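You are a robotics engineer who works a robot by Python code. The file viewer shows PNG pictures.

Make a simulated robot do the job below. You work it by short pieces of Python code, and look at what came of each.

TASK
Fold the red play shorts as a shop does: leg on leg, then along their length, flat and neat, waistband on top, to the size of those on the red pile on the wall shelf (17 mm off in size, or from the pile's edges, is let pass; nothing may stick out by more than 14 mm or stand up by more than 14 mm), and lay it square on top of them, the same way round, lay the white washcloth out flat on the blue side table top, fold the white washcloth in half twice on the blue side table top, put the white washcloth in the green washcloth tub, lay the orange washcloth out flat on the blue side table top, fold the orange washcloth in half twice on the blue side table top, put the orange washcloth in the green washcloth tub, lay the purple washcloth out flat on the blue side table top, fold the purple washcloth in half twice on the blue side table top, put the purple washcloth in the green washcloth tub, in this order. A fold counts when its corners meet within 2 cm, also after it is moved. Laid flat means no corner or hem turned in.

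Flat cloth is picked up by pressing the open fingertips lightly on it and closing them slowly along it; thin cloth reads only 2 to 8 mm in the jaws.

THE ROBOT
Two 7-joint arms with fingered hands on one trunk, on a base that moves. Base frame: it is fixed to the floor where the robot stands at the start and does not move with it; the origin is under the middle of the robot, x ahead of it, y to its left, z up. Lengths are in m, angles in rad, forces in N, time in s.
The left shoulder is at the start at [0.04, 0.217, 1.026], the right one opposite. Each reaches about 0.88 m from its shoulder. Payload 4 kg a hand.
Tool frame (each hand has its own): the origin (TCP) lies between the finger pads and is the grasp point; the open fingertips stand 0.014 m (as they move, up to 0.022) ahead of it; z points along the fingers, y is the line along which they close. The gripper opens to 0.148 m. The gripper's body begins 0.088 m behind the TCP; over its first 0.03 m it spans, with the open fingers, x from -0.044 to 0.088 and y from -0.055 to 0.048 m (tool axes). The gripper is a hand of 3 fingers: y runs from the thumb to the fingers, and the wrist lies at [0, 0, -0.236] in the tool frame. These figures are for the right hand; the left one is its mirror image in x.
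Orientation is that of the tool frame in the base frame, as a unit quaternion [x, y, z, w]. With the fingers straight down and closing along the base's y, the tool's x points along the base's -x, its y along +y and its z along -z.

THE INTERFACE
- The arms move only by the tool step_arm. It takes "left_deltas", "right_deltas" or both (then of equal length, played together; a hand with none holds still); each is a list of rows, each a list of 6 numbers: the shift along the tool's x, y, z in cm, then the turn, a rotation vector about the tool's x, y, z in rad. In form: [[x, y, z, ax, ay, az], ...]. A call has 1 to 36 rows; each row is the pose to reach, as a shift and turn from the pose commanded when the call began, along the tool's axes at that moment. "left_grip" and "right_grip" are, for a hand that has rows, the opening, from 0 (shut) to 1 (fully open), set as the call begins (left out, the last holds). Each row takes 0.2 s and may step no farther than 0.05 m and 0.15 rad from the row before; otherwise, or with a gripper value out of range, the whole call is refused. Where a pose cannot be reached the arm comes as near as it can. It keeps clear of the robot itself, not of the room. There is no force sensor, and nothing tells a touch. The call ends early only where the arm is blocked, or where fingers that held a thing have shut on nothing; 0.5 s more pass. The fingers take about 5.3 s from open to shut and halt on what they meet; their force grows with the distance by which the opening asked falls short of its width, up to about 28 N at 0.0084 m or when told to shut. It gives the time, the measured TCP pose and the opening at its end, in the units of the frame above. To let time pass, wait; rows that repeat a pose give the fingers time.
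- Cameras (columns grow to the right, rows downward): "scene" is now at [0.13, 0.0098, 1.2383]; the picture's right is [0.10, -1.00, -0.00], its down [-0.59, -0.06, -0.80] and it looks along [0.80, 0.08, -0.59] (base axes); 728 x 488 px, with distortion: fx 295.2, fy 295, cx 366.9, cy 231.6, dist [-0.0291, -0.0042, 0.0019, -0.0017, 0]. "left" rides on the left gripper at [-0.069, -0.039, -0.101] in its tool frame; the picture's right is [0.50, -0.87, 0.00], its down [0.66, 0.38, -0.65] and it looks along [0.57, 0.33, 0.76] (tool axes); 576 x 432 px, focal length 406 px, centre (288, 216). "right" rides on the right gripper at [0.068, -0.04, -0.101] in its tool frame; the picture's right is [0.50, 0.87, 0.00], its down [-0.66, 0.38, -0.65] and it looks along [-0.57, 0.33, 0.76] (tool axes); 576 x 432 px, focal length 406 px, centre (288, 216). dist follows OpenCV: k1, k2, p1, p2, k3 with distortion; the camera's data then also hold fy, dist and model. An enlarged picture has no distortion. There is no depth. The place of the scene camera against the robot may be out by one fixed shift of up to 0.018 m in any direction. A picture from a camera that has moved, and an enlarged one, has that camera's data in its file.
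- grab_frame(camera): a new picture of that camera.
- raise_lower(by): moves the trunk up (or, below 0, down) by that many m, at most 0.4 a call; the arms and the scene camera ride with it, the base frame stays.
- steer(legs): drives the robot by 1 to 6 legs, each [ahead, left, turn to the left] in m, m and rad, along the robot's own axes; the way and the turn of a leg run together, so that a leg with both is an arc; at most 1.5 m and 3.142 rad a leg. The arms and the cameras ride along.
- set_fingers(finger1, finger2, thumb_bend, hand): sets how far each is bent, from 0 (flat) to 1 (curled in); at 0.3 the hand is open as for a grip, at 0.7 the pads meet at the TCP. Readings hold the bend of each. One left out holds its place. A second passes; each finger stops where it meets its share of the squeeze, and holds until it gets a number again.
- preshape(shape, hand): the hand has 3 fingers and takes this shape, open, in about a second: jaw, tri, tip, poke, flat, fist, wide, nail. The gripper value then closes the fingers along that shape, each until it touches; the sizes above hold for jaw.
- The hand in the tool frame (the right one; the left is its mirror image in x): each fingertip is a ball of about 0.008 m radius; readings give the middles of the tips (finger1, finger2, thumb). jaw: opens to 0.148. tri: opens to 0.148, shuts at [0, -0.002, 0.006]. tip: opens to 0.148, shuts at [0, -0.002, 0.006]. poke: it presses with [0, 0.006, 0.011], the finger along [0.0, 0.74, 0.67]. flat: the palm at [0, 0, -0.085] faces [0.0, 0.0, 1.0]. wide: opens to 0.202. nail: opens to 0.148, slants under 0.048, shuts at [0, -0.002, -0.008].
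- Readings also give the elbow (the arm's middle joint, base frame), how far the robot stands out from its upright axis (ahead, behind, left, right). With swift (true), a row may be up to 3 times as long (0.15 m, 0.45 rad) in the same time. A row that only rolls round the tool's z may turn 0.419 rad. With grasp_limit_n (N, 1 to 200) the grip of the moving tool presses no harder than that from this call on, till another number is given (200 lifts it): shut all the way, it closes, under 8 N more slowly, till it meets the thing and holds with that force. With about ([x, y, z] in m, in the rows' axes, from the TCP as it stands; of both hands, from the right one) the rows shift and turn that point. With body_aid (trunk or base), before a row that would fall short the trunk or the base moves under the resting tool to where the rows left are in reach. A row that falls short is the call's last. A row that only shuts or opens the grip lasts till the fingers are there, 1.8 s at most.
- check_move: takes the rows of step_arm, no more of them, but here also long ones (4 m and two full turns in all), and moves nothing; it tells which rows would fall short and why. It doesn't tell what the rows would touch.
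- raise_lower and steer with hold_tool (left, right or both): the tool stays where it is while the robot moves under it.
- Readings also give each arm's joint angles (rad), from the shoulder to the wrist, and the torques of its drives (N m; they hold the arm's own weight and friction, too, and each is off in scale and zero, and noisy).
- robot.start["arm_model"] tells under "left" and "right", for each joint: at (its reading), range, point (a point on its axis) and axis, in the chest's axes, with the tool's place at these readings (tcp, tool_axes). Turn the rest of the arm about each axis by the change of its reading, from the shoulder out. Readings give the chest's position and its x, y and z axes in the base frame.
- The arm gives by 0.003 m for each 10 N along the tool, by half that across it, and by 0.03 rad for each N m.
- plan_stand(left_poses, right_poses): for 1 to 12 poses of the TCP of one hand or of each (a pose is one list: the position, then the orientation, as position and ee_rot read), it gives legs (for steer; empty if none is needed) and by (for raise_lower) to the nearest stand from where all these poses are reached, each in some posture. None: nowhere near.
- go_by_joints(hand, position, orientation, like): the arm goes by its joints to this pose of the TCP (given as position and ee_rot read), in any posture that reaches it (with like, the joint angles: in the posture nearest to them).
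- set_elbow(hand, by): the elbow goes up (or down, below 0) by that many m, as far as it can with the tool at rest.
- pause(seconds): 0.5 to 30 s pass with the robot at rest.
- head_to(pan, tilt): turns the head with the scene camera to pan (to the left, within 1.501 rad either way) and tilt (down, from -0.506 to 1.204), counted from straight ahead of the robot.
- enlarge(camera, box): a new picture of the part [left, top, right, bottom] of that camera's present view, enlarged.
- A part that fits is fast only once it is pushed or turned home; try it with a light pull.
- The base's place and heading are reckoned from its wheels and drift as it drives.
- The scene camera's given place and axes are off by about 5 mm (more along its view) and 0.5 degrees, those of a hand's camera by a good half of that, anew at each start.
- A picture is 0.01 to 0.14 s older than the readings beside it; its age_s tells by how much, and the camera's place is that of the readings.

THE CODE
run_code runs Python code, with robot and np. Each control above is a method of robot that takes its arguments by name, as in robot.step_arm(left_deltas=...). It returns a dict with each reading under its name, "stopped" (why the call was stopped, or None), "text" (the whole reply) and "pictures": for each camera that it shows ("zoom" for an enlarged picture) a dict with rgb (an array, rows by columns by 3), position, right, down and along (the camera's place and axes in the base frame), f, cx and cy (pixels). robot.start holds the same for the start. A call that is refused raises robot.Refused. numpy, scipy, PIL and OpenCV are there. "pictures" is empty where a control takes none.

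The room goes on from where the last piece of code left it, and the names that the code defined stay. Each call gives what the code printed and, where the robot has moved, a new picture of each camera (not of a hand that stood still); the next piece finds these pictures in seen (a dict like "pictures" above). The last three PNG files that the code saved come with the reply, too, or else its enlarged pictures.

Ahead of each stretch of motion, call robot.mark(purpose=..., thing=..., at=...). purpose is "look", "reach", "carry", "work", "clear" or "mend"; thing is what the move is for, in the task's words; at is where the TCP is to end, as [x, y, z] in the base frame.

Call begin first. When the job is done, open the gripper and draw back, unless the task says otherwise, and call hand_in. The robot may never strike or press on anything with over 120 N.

Request:
begin()

```text
The code runs in /workdir/runs/start0.
time: 0.0
left_position: [0.5018, 0.1513, 0.9864]
left_ee_rot: [0.0, 1.0, 0.001, -0.001]
left_finger_gap: 0.1478
left_shape: jaw
left_bend: [0.3, 0.3, 0.3]
left_fingertips: [[-0.0707, 0.0408, 0.0068], [0.0709, 0.0403, 0.0063], [-0.0008, -0.0824, 0.0051]]
left_joint angles: [2.032, 0.527, -1.649, 1.564, -1.916, 2.142, -1.26]
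left_joint torques: [17.47, -1.72, 6.6, -2.36, 0.05, -0.02, 0.07]
left_elbow: [0.337, 0.374, 1.171]
right_position: [0.4176, -0.1741, 0.9861]
right_ee_rot: [0.0, 1.0, 0.0, -0.001]
right_finger_gap: 0.1478
right_shape: jaw
right_bend: [0.3, 0.3, 0.3]
right_fingertips: [[0.0711, 0.0414, 0.0059], [-0.071, 0.0409, 0.0061], [0.0002, -0.0824, 0.0054]]
right_joint angles: [1.922, 0.679, -1.375, 1.918, -2.037, 2.354, 2.019]
right_joint torques: [18.21, -0.75, 8.31, -2.56, 0.16, 0.0, -0.18]
right_elbow: [0.322, -0.423, 1.135]
trunk travel left (down, up): [-0.195, 0.311]
robot x, y, heading: [0.0011, -0.0013, 0.005]
stands out: [0.6, 0.28, 0.44, 0.49]
chest position: [0.0046, -0.0002, 1.0248]
chest axes: [[1.0, 0.0, -0.0046], [0.0, 1.0, 0.0002], [0.0046, -0.0002, 1.0]]
head pan, tilt: [0.096, 0.632]
at 0 s; pictures: scene, right, left
```

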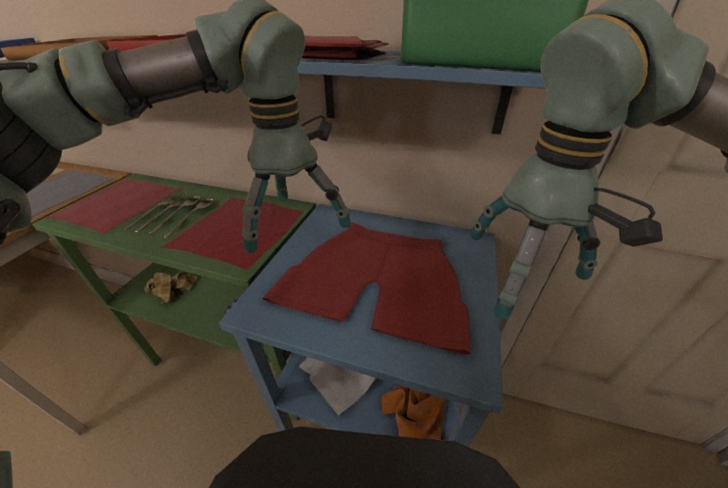

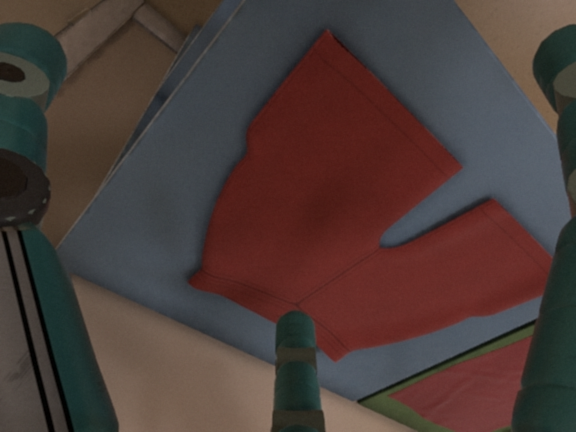

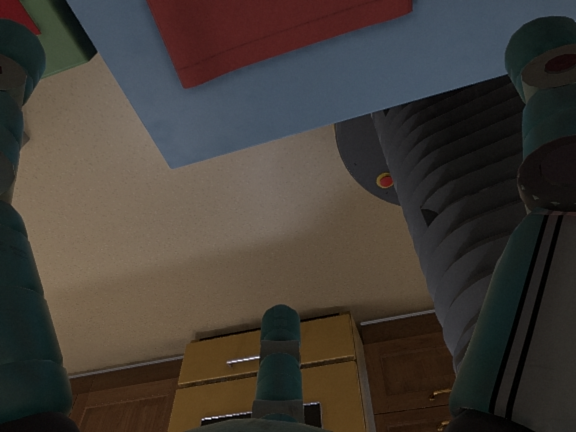

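```python
import numpy as np, json
from PIL import Image
s=robot.start
print(s.keys())
for k,v in s.items():
    if k not in('pictures','text'): print(k,v)
for c,p in s['pictures'].items():
    print(c,{k:(v if k!='rgb' else v.shape) for k,v in p.items()})
r=robot.enlarge(camera='scene',box=[200,170,530,440])
r=robot.enlarge(camera='scene',box=[0,0,364,140])
r=robot.enlarge(camera='scene',box=[280,0,600,140])
```

```text
dict_keys(['stopped', 'text', 'time', 'left_position', 'left_ee_rot', 'left_finger_gap', 'left_shape', 'left_bend', 'left_fingertips', 'left_joint angles', 'left_joint torques', 'left_elbow', 'right_position', 'right_ee_rot', 'right_finger_gap', 'right_shape', 'right_bend', 'right_fingertips', 'right_joint angles', 'right_joint torques', 'right_elbow', 'trunk travel left (down, up)', 'robot x, y, heading', 'stands out', 'chest position', 'chest axes', 'head pan, tilt', 'pictures', 'arm_model'])
stopped None
time 0.0
left_position [0.5018, 0.1513, 0.9864]
left_ee_rot [0.0, 1.0, 0.001, -0.001]
left_finger_gap 0.1478
left_shape jaw
left_bend [0.3, 0.3, 0.3]
left_fingertips [[-0.0707, 0.0408, 0.0068], [0.0709, 0.0403, 0.0063], [-0.0008, -0.0824, 0.0051]]
left_joint angles [2.032, 0.527, -1.649, 1.564, -1.916, 2.142, -1.26]
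left_joint torques [17.47, -1.72, 6.6, -2.36, 0.05, -0.02, 0.07]
left_elbow [0.337, 0.374, 1.171]
right_position [0.4176, -0.1741, 0.9861]
right_ee_rot [0.0, 1.0, 0.0, -0.001]
right_finger_gap 0.1478
right_shape jaw
right_bend [0.3, 0.3, 0.3]
right_fingertips [[0.0711, 0.0414, 0.0059], [-0.071, 0.0409, 0.0061], [0.0002, -0.0824, 0.0054]]
right_joint angles [1.922, 0.679, -1.375, 1.918, -2.037, 2.354, 2.019]
right_joint torques [18.21, -0.75, 8.31, -2.56, 0.16, 0.0, -0.18]
right_elbow [0.322, -0.423, 1.135]
trunk travel left (down, up) [-0.195, 0.311]
robot x, y, heading [0.0011, -0.0013, 0.005]
stands out [0.6, 0.28, 0.44, 0.49]
chest position [0.0046, -0.0002, 1.0248]
chest axes [[1.0, 0.0, -0.0046], [0.0, 1.0, 0.0002], [0.0046, -0.0002, 1.0]]
head pan, tilt [0.096, 0.632]
arm_model {'left': {'at': [2.03139, 0.52691, -1.64934, 1.56364, -1.9169, 2.14082, -1.25995], 'range': [[-1.15192, 2.96706], [-0.40143, 2.56563], [-2.56563, 2.56563], [0.03491, 2.51327], [-2.86234, 2.86234], [-2.86234, 2.86234], [-3.00197, 3.00197]], 'point': [[0.0353, 0.1466, 0.001], [0.0353, 0.2168, 0.0009], [0.1199, 0.2719, 0.0434], [0.332, 0.3746, 0.1472], [0.3985, 0.3136, 0.1728], [0.4909, 0.1516, 0.2026], [0.4913, 0.1516, 0.1476]], 'axis': [[0.0, -1.0, 0.0002], [-0.4486, 0.0002, 0.8937], [-0.7725, -0.503, -0.3876], [0.4119, 0.0677, -0.9087], [-0.4889, 0.858, -0.1577], [0.2609, 0.824, 0.5029], [-0.008, -0.0007, 1.0]], 'slides': [False, False, False, False, False, False, False], 'tcp': [0.4928, 0.1517, -0.0331], 'tool_axes': [[-1.0, 0.0, -0.008], [0.0, 1.0, 0.0008], [0.008, 0.0007, -1.0]]}, 'right': {'at': [1.92196, 0.67841, -1.37497, 1.91847, -2.03697, 2.35462, 2.01935], 'range': [[-1.15192, 2.96706], [-0.40143, 2.56563], [-2.56563, 2.56563], [0.03491, 2.51327], [-2.86234, 2.86234], [-2.86234, 2.86234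], [-3.00197, 3.00197]], 'point': [[0.0353, -0.1462, 0.001], [0.0353, -0.2164, 0.001], [0.1153, -0.2851, 0.0308], [0.3172, -0.4226, 0.112], [0.3635, -0.3497, 0.1487], [0.4069, -0.1736, 0.2017], [0.4073, -0.1736, 0.1467]], 'axis': [[0.0, -1.0, 0.0002], [0.3483, -0.0002, -0.9374], [0.7298, -0.6275, 0.2713], [-0.4561, -0.1513, 0.877], [0.2301, 0.9319, 0.2805], [-0.3723, 0.78, -0.5029], [0.0068, -0.0003, -1.0]], 'slides': [False, False, False, False, False, False, False], 'tcp': [0.4085, -0.1737, -0.034], 'tool_axes': [[-1.0, -0.0003, -0.0068], [-0.0003, 1.0, -0.0003], [0.0068, -0.0003, -1.0]]}}
scene {'position': array([0.13  , 0.0098, 1.2383]), 'right': array([ 9.560e-02, -9.954e-01, -6.000e-04]), 'down': array([-0.591 , -0.0562, -0.8047]), 'along': array([ 0.801 ,  0.0773, -0.5936]), 'f': 295.2, 'cx': 366.9, 'cy': 231.6, 'fy': 295.0, 'dist': array([-0.0291, -0.0042,  0.0019, -0.0017,  0.    ]), 'model': 'radial', 'age_s': 0.11, 'rgb': (488, 728, 3)}
right {'position': array([ 0.3488, -0.2137,  1.088 ]), 'right': array([-5.011e-01,  8.654e-01,  1.000e-04]), 'down': array([0.6563, 0.3799, 0.6519]), 'along': array([ 0.5641,  0.3268, -0.7584]), 'f': 405.5, 'cx': 288.0, 'cy': 216.0, 'age_s': 0.106, 'rgb': (432, 576, 3)}
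left {'position': array([0.5712, 0.1121, 1.0878]), 'right': array([-4.992e-01, -8.665e-01,  4.000e-04]), 'down': array([-0.6549,  0.3776,  0.6546]), 'along': array([-0.5674,  0.3265, -0.756 ]), 'f': 405.5, 'cx': 288.0, 'cy': 216.0, 'age_s': 0.133, 'rgb': (432, 576, 3)}
at 0 s; pictures: 002_zoom.png, 003_zoom.png, 004_zoom.png
```

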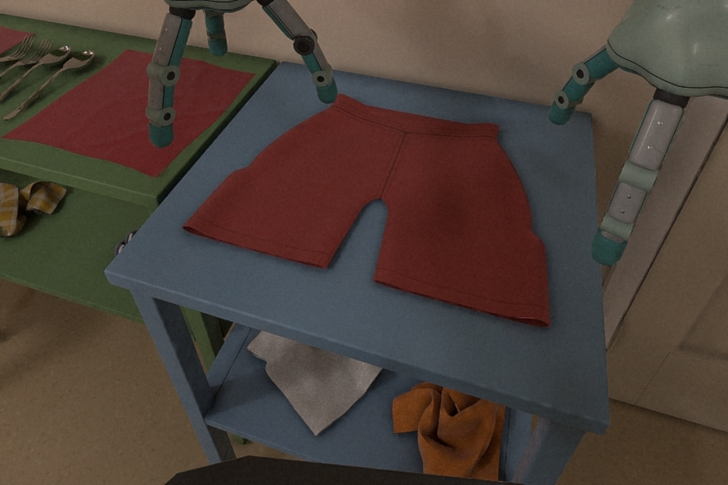

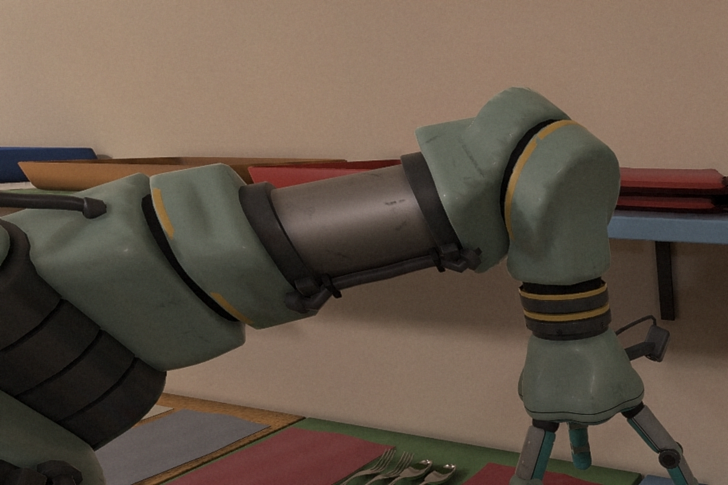

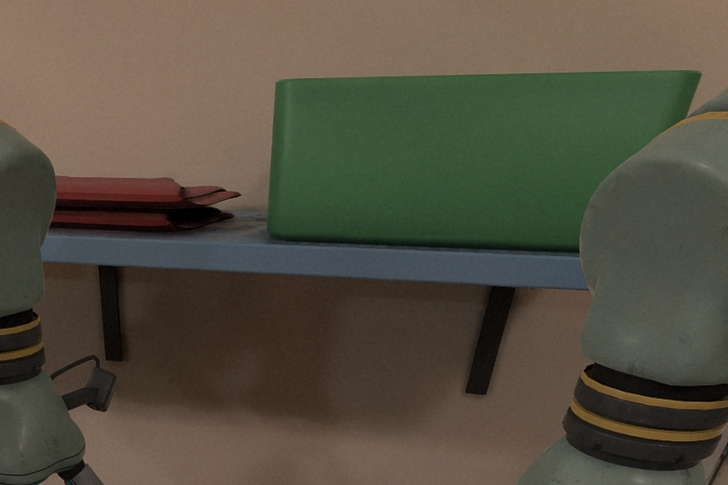

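```python
import cv2, os
from scipy.spatial.transform import Rotation as Rot
np.set_printoptions(precision=4,suppress=True,linewidth=160)
def Kof(p): return np.array([[p['f'],0,p['cx']],[0,p.get('fy',p['f']),p['cy']],[0,0,1.]])
def Rof(p): return np.stack([p['right'],p['down'],p['along']],1)
def ray(p,u,v):
    if 'dist' in p and p['dist'] is not None:
        xy=cv2.undistortPoints(np.array([[[u,v]]],float),Kof(p),np.array(p['dist'],float))[0,0]
    else: xy=np.array([(u-p['cx'])/p['f'],(v-p['cy'])/p.get('fy',p['f'])])
    d=Rof(p)@np.array([xy[0],xy[1],1.]); return np.array(p['position'],float),d/np.linalg.norm(d)
def onz(p,u,v,z):
    o,d=ray(p,u,v); return o+d*(z-o[2])/d[2]
def proj(p,X):
    X=np.atleast_2d(np.array(X,float)); c=(X-np.array(p['position']))@Rof(p)
    d=np.array(p['dist'],float) if p.get('dist') is not None else np.zeros(5)
    uv,_=cv2.projectPoints(c.reshape(-1,1,3),np.zeros(3),np.zeros(3),Kof(p),d); return uv.reshape(-1,2)
def tri(*obs):
    A=np.zeros((3,3));b=np.zeros(3);rs=[]
    for p,u,v in obs:
        o,d=ray(p,u,v);M=np.eye(3)-np.outer(d,d);A+=M;b+=M@o;rs.append((o,M))
    X=np.linalg.solve(A,b); return X,[round(float(np.linalg.norm(M@(X-o))),4) for o,M in rs]
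def ortho(p,z,x0,x1,y0,y1,res=0.001,ang=0):
    # top view: up = +x, left = +y
    xs=np.arange(x1,x0,-res); ys=np.arange(y1,y0,-res)
    Xg,Yg=np.meshgrid(xs,ys,indexing='ij')
    P=np.stack([Xg.ravel(),Yg.ravel(),np.full(Xg.size,z)],1)
    c=(P-np.array(p['position']))@Rof(p)
    x=c[:,0]/c[:,2];y=c[:,1]/c[:,2]
    if p.get('dist') is not None:
        k1,k2,p1,p2,k3=p['dist'];r2=x*x+y*y;f=1+k1*r2+k2*r2*r2+k3*r2**3
        x,y=x*f+2*p1*x*y+p2*(r2+2*x*x),y*f+p1*(r2+2*y*y)+2*p2*x*y
    u=(x*p['f']+p['cx']);v=(y*p.get('fy',p['f'])+p['cy']);u[c[:,2]<0.02]=-10
    return cv2.remap(p['rgb'],u.reshape(Xg.shape).astype(np.float32),v.reshape(Xg.shape).astype(np.float32),cv2.INTER_CUBIC)
def save(im,name,gain=1.0,scale=1):
    im=np.clip(im.astype(float)*gain,0,255).astype(np.uint8)
    if scale!=1: im=cv2.resize(im,None,fx=scale,fy=scale,interpolation=cv2.INTER_CUBIC)
    Image.fromarray(im).save(name)
P0=robot.start['pictures']
S,Rr,L=P0['scene'],P0['right'],P0['left']
print('hem R outer',tri((S,471,353),(Rr,329,29)))
print('hem R inner',tri((S,371,329),(Rr,462,167)))
print('hem L inner',tri((S,345,321),(Rr,491,198),(L,412,12)))
print('hem L outer',tri((S,263,298),(L,184,88)))
print('waist R',tri((S,442,240),(Rr,188,281)))
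print('waist L',tri((S,353,224),(Rr,336,361)))
print('crotch',tri((S,376,282),(Rr,380,246)))
print('table FL',tri((S,219,323),(L,171,168)))
print('table BR',tri((S,495,234),(Rr,55,249)))
print('table BL',tri((S,316,204),(Rr,357,402)))
```

```text
hem R outer (array([ 0.4143, -0.1409,  0.7827]), [0.0059, 0.0059])
hem R inner (array([0.4526, 0.0324, 0.7758]), [0.0035, 0.0035])
hem L inner (array([0.4615, 0.0784, 0.7825]), [0.0048, 0.0032, 0.0024])
hem L outer (array([0.4982, 0.2488, 0.7875]), [0.0025, 0.0025])
waist R (array([ 0.7452, -0.1267,  0.7652]), [0.0032, 0.0032])
waist L (array([0.7704, 0.1088, 0.7875]), [0.0009, 0.0009])
crotch (array([0.573 , 0.0325, 0.7737]), [0.0028, 0.0028])
table FL (array([0.4409, 0.3147, 0.7754]), [0.0027, 0.0027])
table BR (array([ 0.8001, -0.2808,  0.7476]), [0.009, 0.009])
table BL (array([0.897 , 0.242 , 0.7651]), [0.0, 0.0])
at 0 s; pictures: none, as the robot has not moved
```

```python
ims=[ortho(p,0.777,0.25,1.0,-0.4,0.45,0.0015) for p in (S,Rr,L)]
save(np.concatenate(ims,1),'o.png',1.6)
r=robot.enlarge(camera='scene',box=[250,330,490,450])
save(r['pictures']['zoom']['rgb'],'z.png',1.8)
```

```text
at 0 s; pictures: o.png, z.png
```

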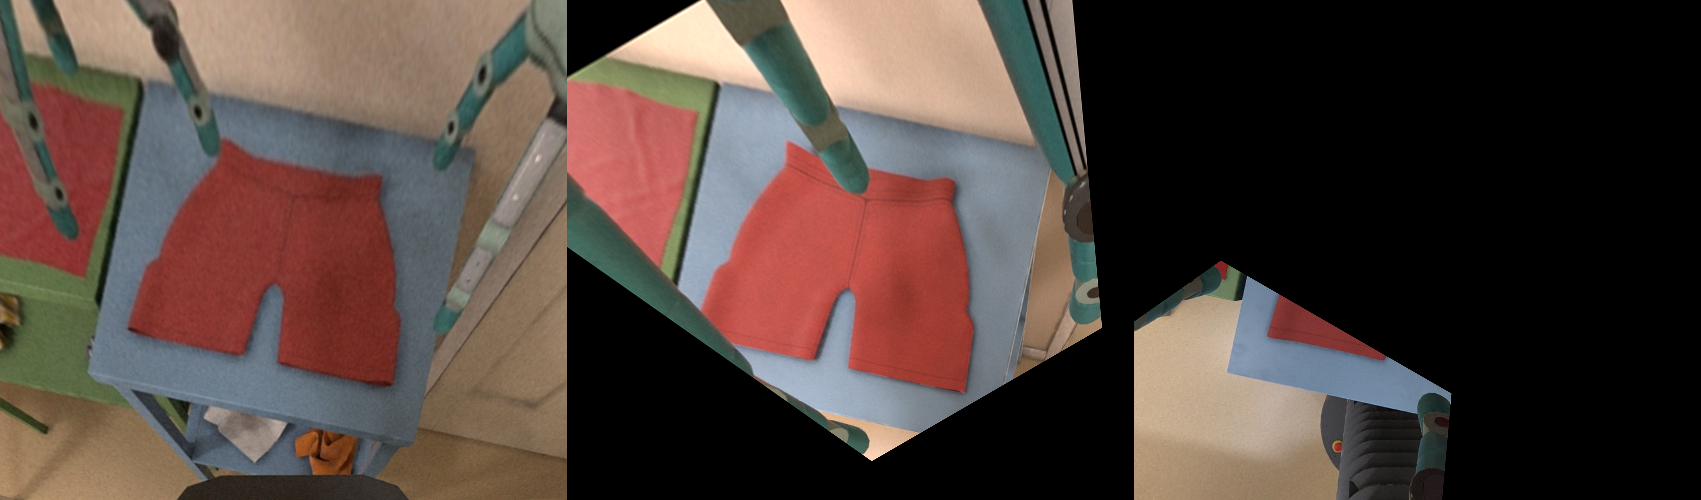

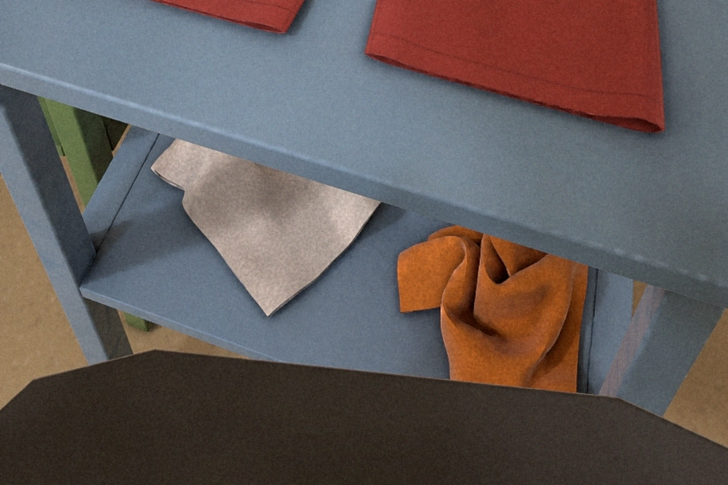

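```python
def zoom(cam,box):
    return robot.enlarge(camera=cam,box=[int(b) for b in box])['pictures']['zoom']
Z0={}
for n,b in dict(pile=[295,10,417,92],tub=[390,0,590,134],left=[0,0,150,100],shorts=[250,200,490,361],tabl=[200,190,380,340],tabr=[360,270,520,420]).items():
    Z0[n]=zoom('scene',b)
print({k:(v if k!='rgb' else v.shape) for k,v in Z0['pile'].items()})
save(Z0['pile']['rgb'],'a.png',1.7);save(Z0['left']['rgb'],'b.png',1.7);save(Z0['shorts']['rgb'],'c.png',1.7)
```

```text
{'position': array([0.13  , 0.0098, 1.2383]), 'right': array([ 0.0956, -0.9954, -0.0006]), 'down': array([-0.591 , -0.0562, -0.8047]), 'along': array([ 0.801 ,  0.0773, -0.5936]), 'f': 1659.2, 'cx': 424.7, 'cy': 1277.8, 'age_s': 0.11, 'rgb': (485, 728, 3)}
at 0 s; pictures: a.png, b.png, c.png
```

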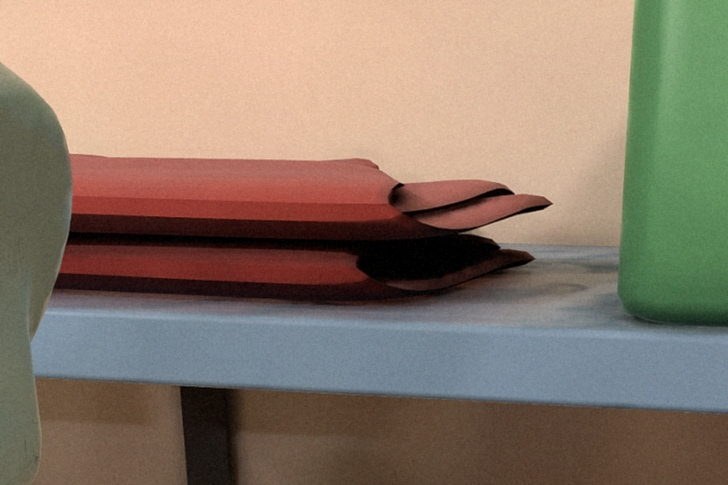

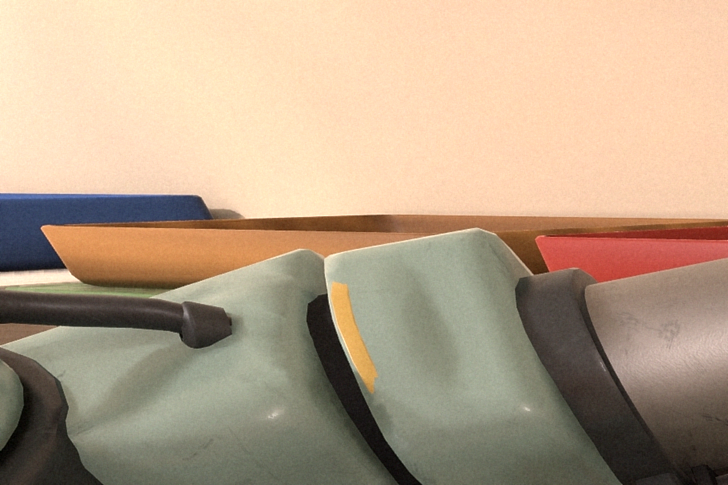

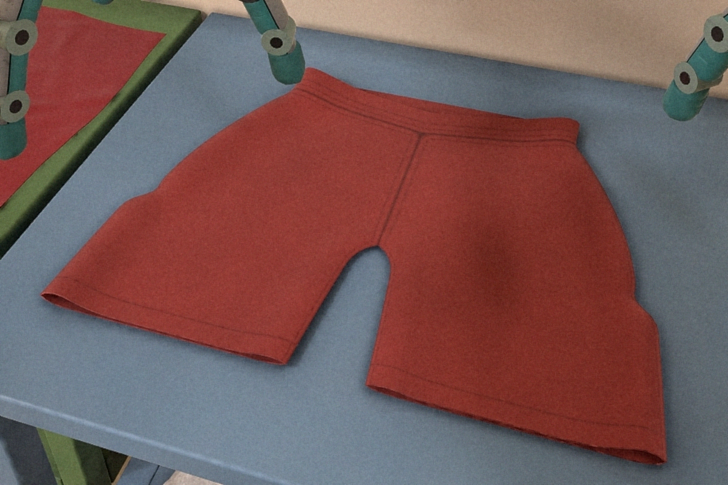

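```python
robot.mark(purpose='look',thing='red pile on the wall shelf',at=[0.5018,0.1513,0.9864])
r=robot.raise_lower(by=0.30,hold_tool='both')
print(r['text'])
```

```text
time: 5.1
left_position: [0.5019, 0.1516, 0.9848]
left_ee_rot: [0.0, 1.0, 0.001, -0.002]
left_finger_gap: 0.1478
left_shape: jaw
left_bend: [0.3, 0.3, 0.3]
left_fingertips: [[-0.0707, 0.0408, 0.0068], [0.0709, 0.0403, 0.0063], [-0.0008, -0.0824, 0.0051]]
left_joint angles: [1.442, 0.571, -1.703, 1.709, -2.211, 1.66, -0.915]
left_joint torques: [18.64, 0.03, 7.15, 0.52, 0.1, 0.08, 0.05]
left_elbow: [0.36, 0.389, 1.278]
right_position: [0.4178, -0.1744, 0.9846]
right_ee_rot: [0.0, 1.0, 0.0, -0.002]
right_finger_gap: 0.1478
right_shape: jaw
right_bend: [0.3, 0.3, 0.3]
right_fingertips: [[0.0711, 0.0414, 0.0059], [-0.071, 0.0409, 0.0061], [0.0002, -0.0824, 0.0054]]
right_joint angles: [1.267, 0.728, -1.518, 2.065, -2.44, 1.874, 2.307]
right_joint torques: [19.06, 2.01, 8.64, 2.14, 0.35, 0.1, -0.13]
right_elbow: [0.32, -0.437, 1.238]
trunk travel left (down, up): [-0.495, 0.011]
robot x, y, heading: [0.0011, -0.0013, 0.005]
stands out: [0.6, 0.28, 0.46, 0.5]
chest position: [0.0062, -0.0003, 1.3231]
chest axes: [[1.0, 0.0, -0.0047], [0.0, 1.0, 0.0002], [0.0047, -0.0002, 1.0]]
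head pan, tilt: [0.096, 0.632]
at 5 s; pictures: scene
```

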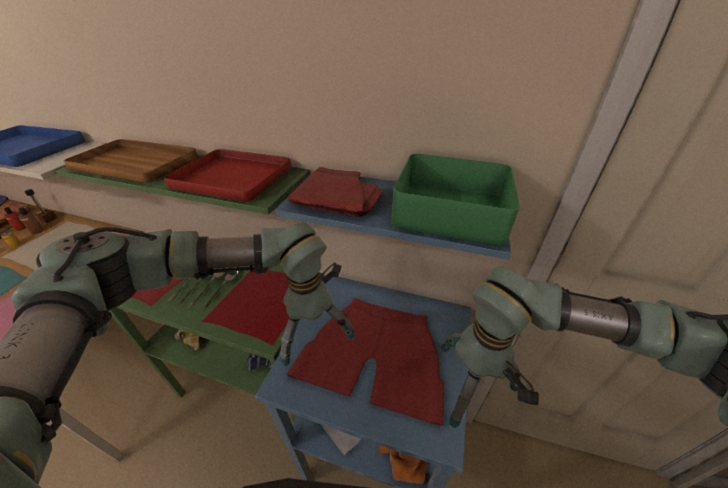

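```python
S1=seen['scene']
Z1={}
for n,b in dict(pile=[275,150,397,232],tub=[370,135,550,256],shelf=[260,120,540,308],shorts=[240,280,510,461],low=[280,400,440,488],green=[140,300,300,407]).items():
    Z1[n]=zoom('scene',b)
save(Z1['pile']['rgb'],'a.png',1.7,2);save(Z1['shelf']['rgb'],'b.png',1.7);save(Z1['shorts']['rgb'],'c.png',1.7)
print(S1['position'])
```

```text
[0.1315 0.0097 1.5366]
at 5 s; pictures: a.png, b.png, c.png
```

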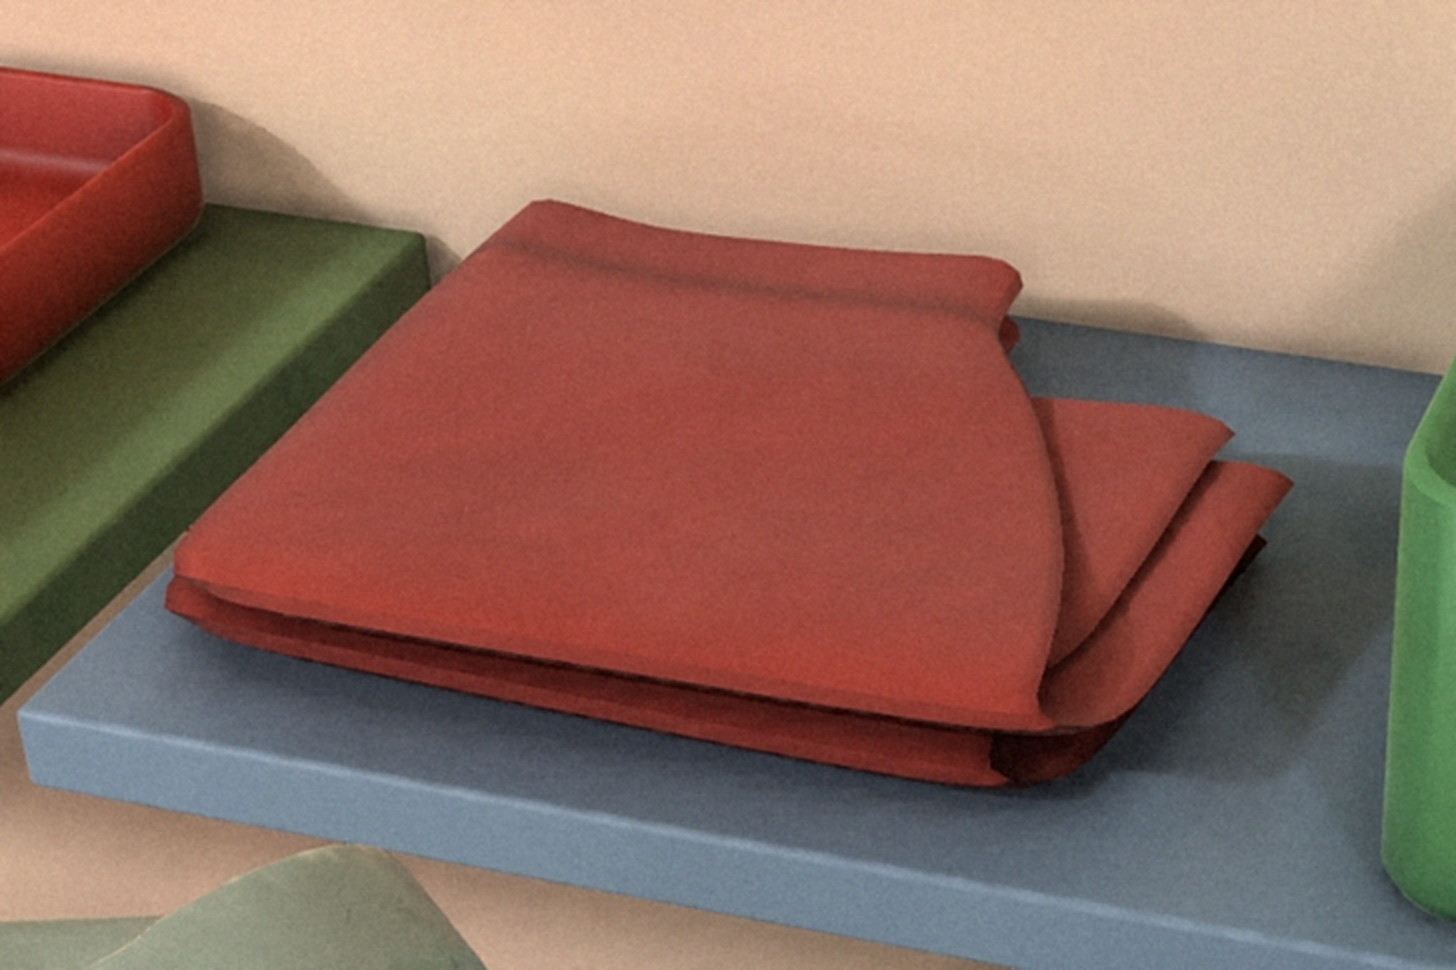

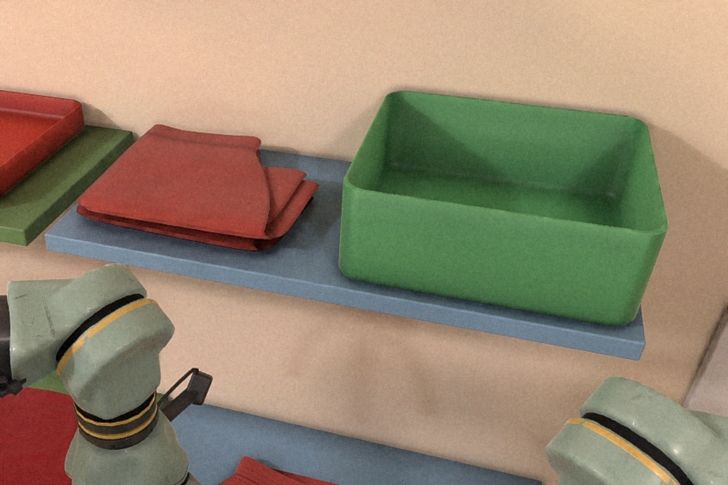

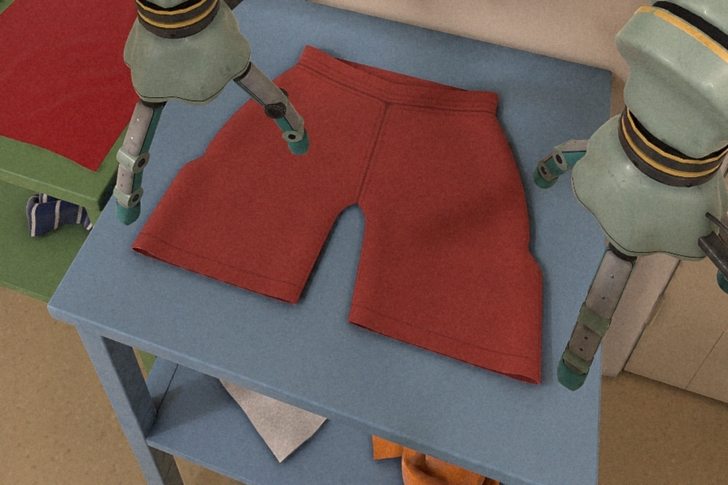

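```python
a,b=Z0['shorts'],Z1['shorts']
for n,p,q in [('hemLo',(41,296),(132,249)),('hemLi',(285,364),(297,303)),('hemRi',(367,386),(350,323)),('hemRo',(666,463),(541,383)),('crotch',(378,246),(357,205)),('seam',(421,134),(388,103)),('wR',(578,121),(498,94)),('wL',(306,68),(307,45))]:
    print(n,tri((a,*p),(b,*q)))
print('tab FL',tri((S,219,323),(b,48,305)),'BR',tri((S,495,234),(b,612,71)))
a,b=Z0['pile'],Z1['pile']
for n,p,q in [('tip low',(552,204),(1293/2,481/2)),('tip up',(514,193),(1234/2,433/2)),('tip low2',(535,259),(1266/2,541/2)),('waist R',(375,162),(1015/2,268/2)),('fold R',(393,203),(1038/2,700/2)),('fold2 R',(358,262),(992/2,752/2))]:
    print(n,tri((a,*p),(b,*q)))
save(Z0['tub']['rgb'],'a.png',1.7);save(Z1['tub']['rgb'],'b.png',1.7); save(Z1['green']['rgb'],'c.png',1.7)
```

```text
hemLo (array([0.5035, 0.2558, 0.7797]), [0.0006, 0.0006])
hemLi (array([0.4724, 0.0855, 0.7699]), [0.001, 0.001])
hemRi (array([0.4573, 0.0327, 0.7751]), [0.0005, 0.0005])
hemRo (array([ 0.4253, -0.1405,  0.7714]), [0.0002, 0.0002])
crotch (array([0.5745, 0.0349, 0.7754]), [0.0001, 0.0001])
seam (array([0.7089, 0.0083, 0.7728]), [0.0003, 0.0003])
wR (array([ 0.7274, -0.1221,  0.7819]), [0.0001, 0.0001])
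wL (array([0.7768, 0.1147, 0.7865]), [0.0004, 0.0004])
tab FL (array([0.4495, 0.3242, 0.765 ]), [0.0009, 0.0009]) BR (array([ 0.7867, -0.2701,  0.7684]), [0.0009, 0.0009])
tip low (array([0.7531, 0.0291, 1.2002]), [0.0002, 0.0002])
tip up (array([0.7687, 0.042 , 1.2021]), [0.0001, 0.0001])
tip low2 (array([0.7548, 0.0341, 1.1852]), [0.0001, 0.0001])
waist R (array([0.8308, 0.0944, 1.2076]), [0.0003, 0.0003])
fold R (array([0.6564, 0.0695, 1.2061]), [0.0006, 0.0006])
fold2 R (array([0.6599, 0.0791, 1.1922]), [0.0001, 0.0001])
at 5 s; pictures: a.png, b.png, c.png
```

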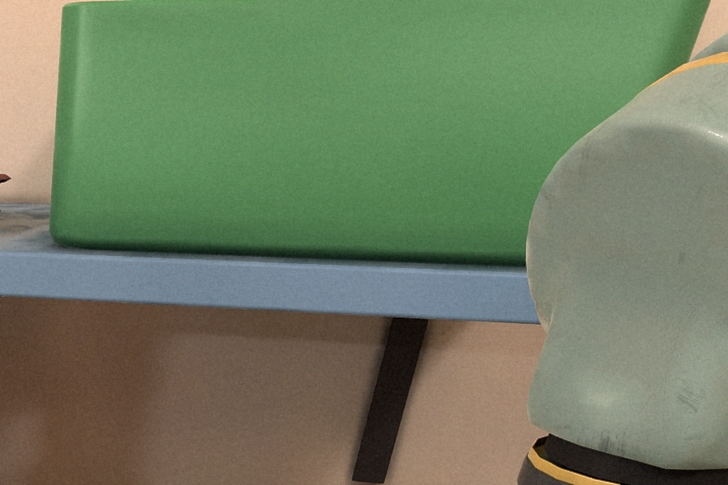

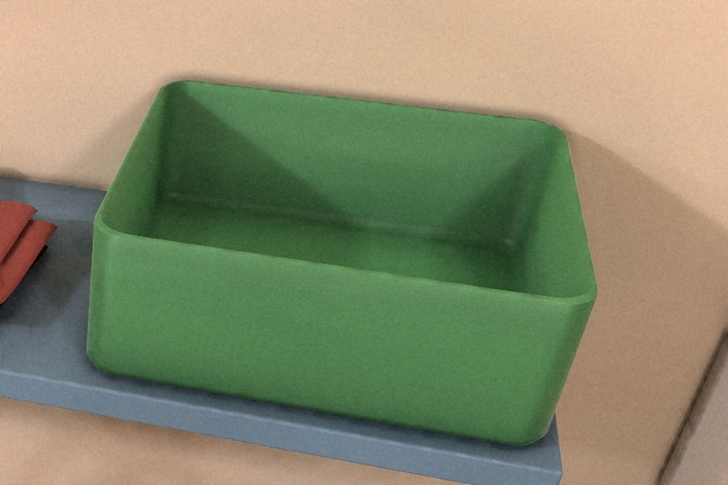

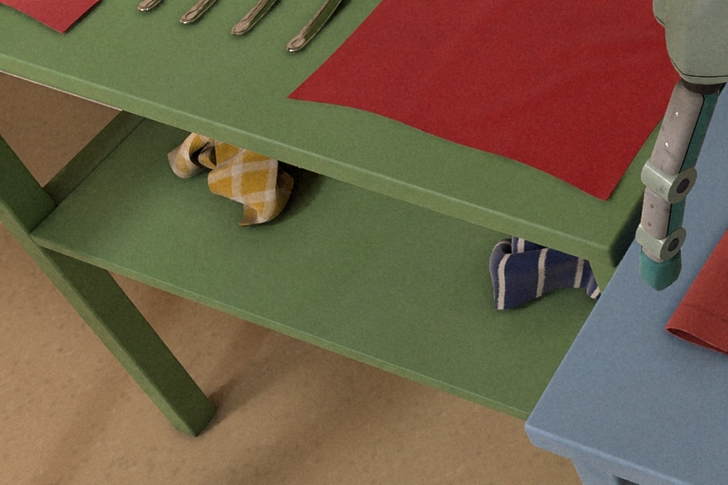

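```python
def tips(r,h):
    R=Rot.from_quat(r[h+'_ee_rot']).as_matrix(); return np.array(r[h+'_position'])+np.array(r[h+'_fingertips'])@R.T
def draw(p,X,rad=0.008,gain=1.7,scale=2,im=None):
    if im is None:
        im=np.clip(p['rgb'].astype(float)*gain,0,255).astype(np.uint8); im=cv2.resize(im,None,fx=scale,fy=scale,interpolation=cv2.INTER_CUBIC)
    for x,uv in zip(np.atleast_2d(X),proj(p,X)):
        d=(x-p['position'])@p['along']
        if d>0: cv2.circle(im,tuple(int(round((c+.5)*scale-.5)) for c in uv),max(1,int(rad*p['f']/d*scale)),(255,255,0),1)
    return im
r1=r if 'left_position' in r else None
T0=np.vstack([tips(robot.start,'left'),tips(robot.start,'right')])
T1=np.vstack([tips(r,'left'),tips(r,'right')])
Image.fromarray(draw(Z0['shorts'],T0)).save('a.png');Image.fromarray(draw(Z1['shorts'],T1)).save('b.png')
save(ortho(Z1['pile'],1.21,0.58,0.92,-0.03,0.31,0.0004),'c.png',1.7)
```

```text
at 5 s; pictures: a.png, b.png, c.png
```

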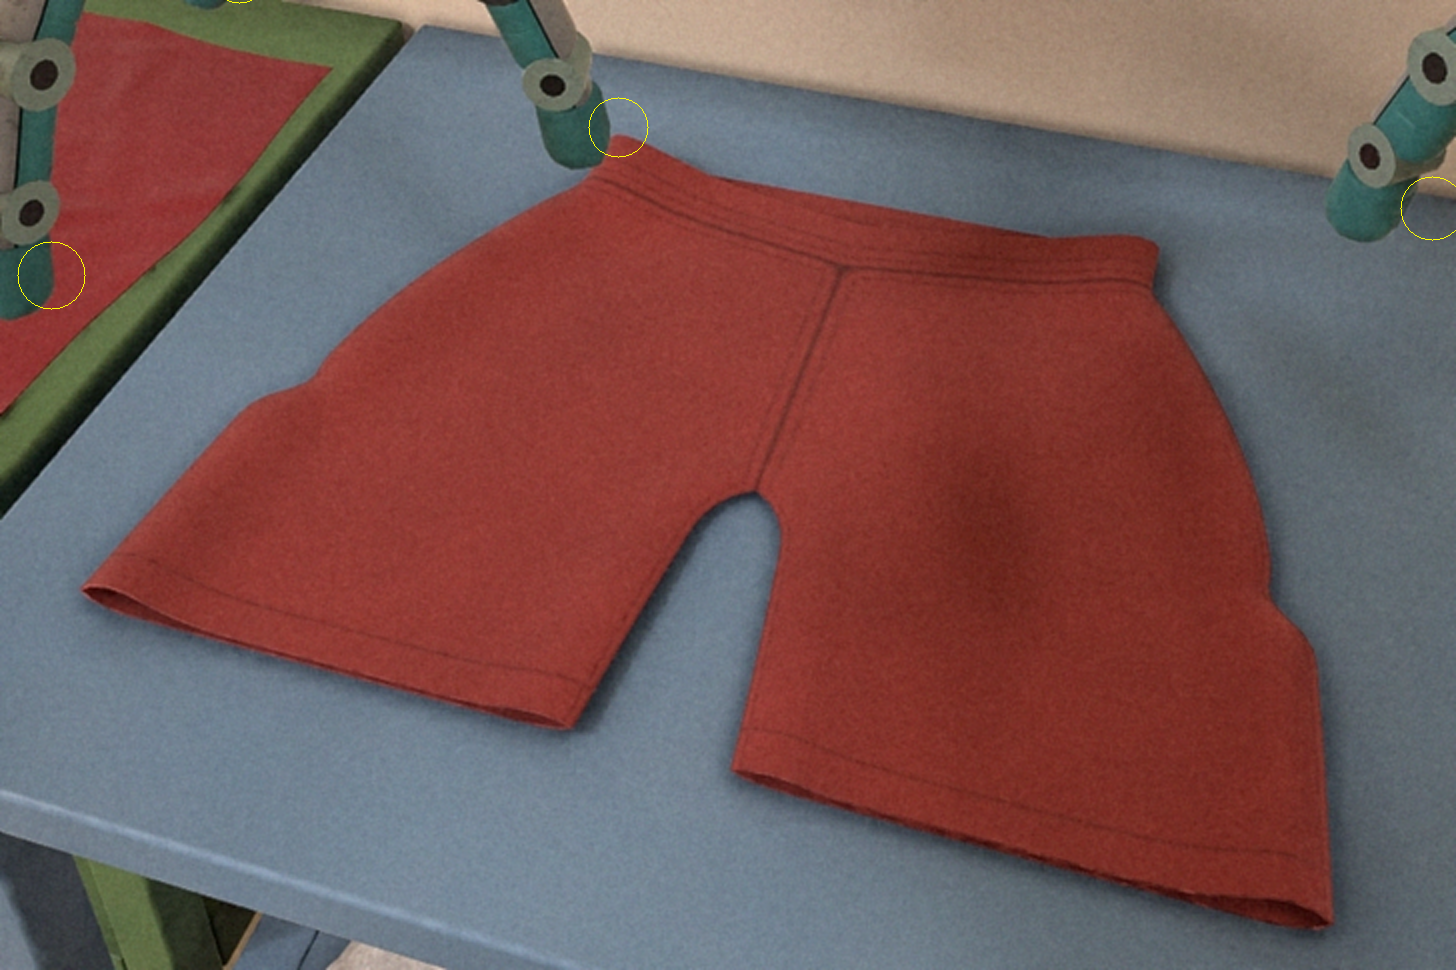

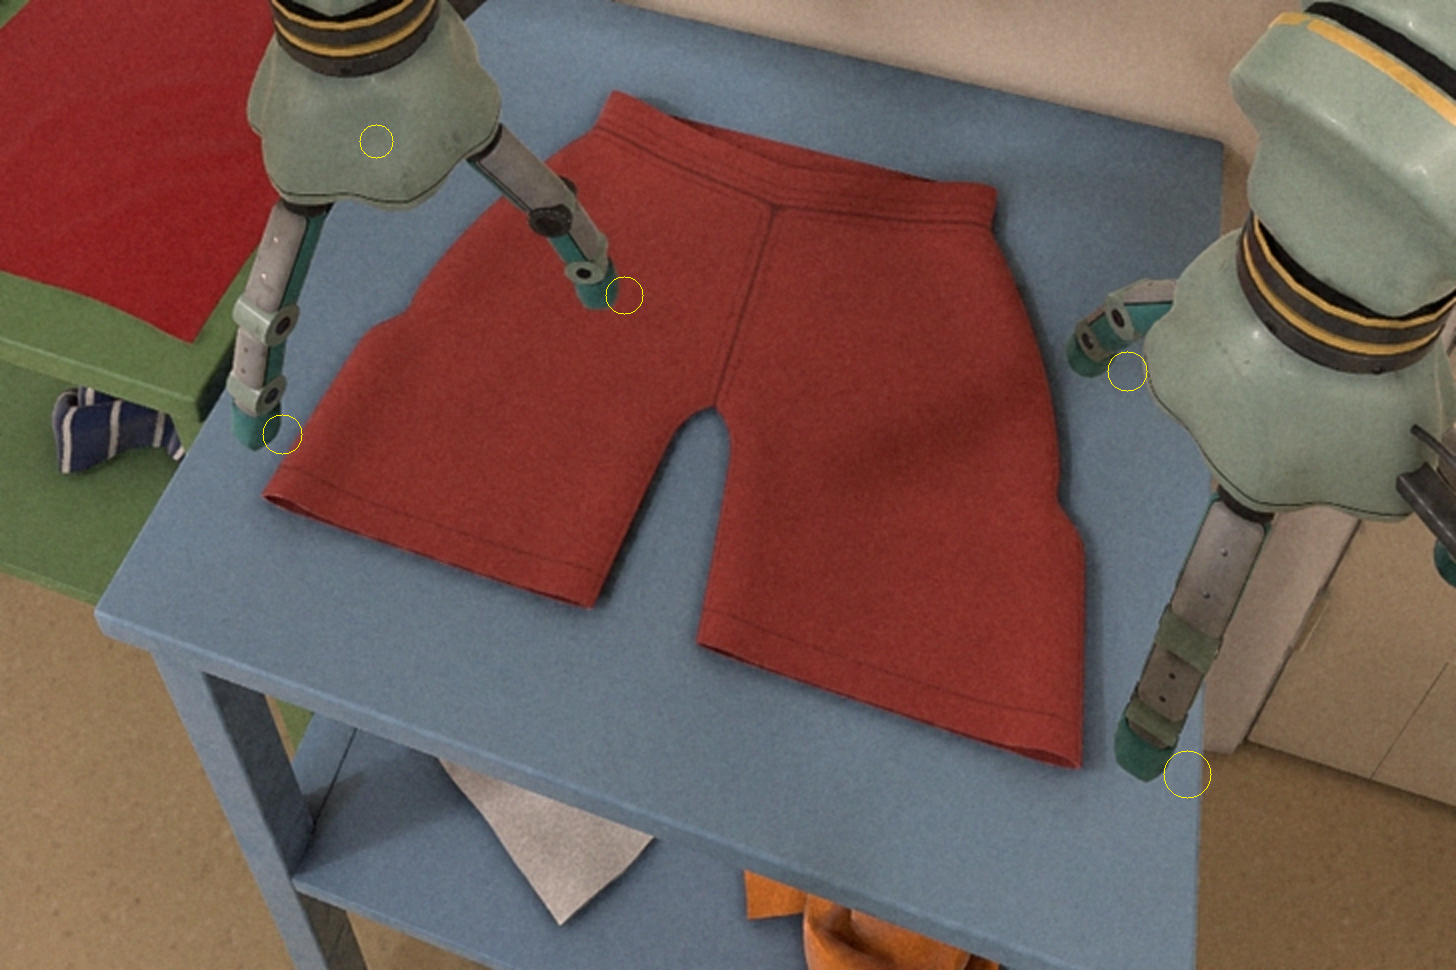

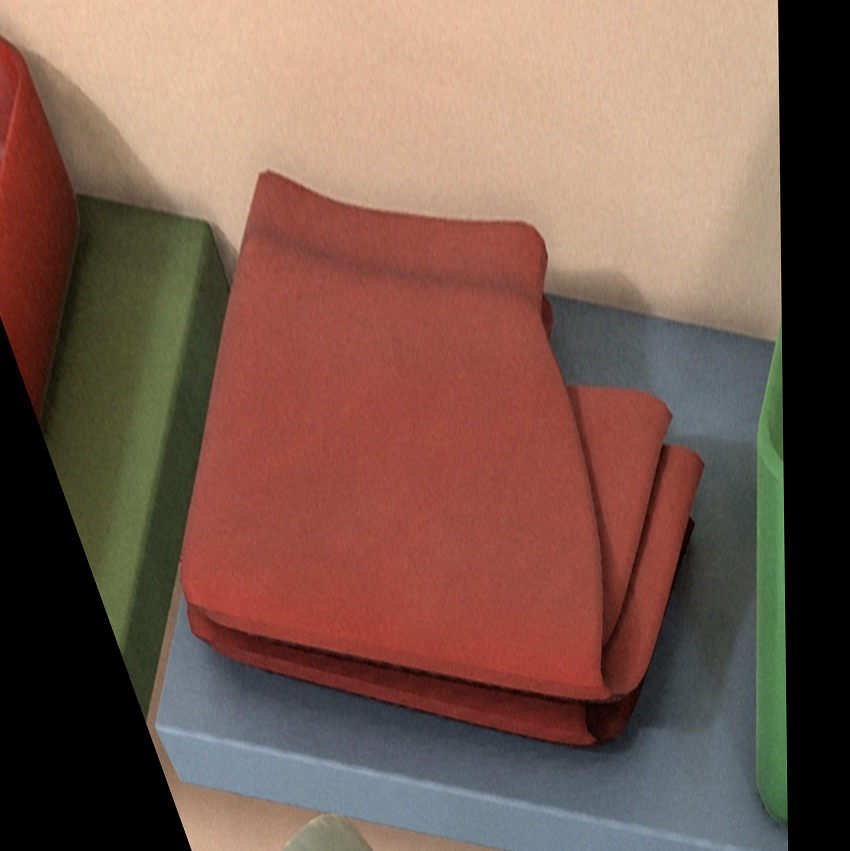

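```python
from scipy.optimize import least_squares
Z1['hands']=zoom('scene',[265,300,490,440])
zr=zoom('right',[150,0,576,400]); 
save(Rr['rgb'],'a.png',1.7,2); save(L['rgb'],'b.png',1.7,2)
Image.fromarray(draw(Rr,tips(robot.start,'right'))).save('a.png');Image.fromarray(draw(L,tips(robot.start,'left'))).save('b.png')
```

```text
at 5 s; pictures: a.png, b.png
```

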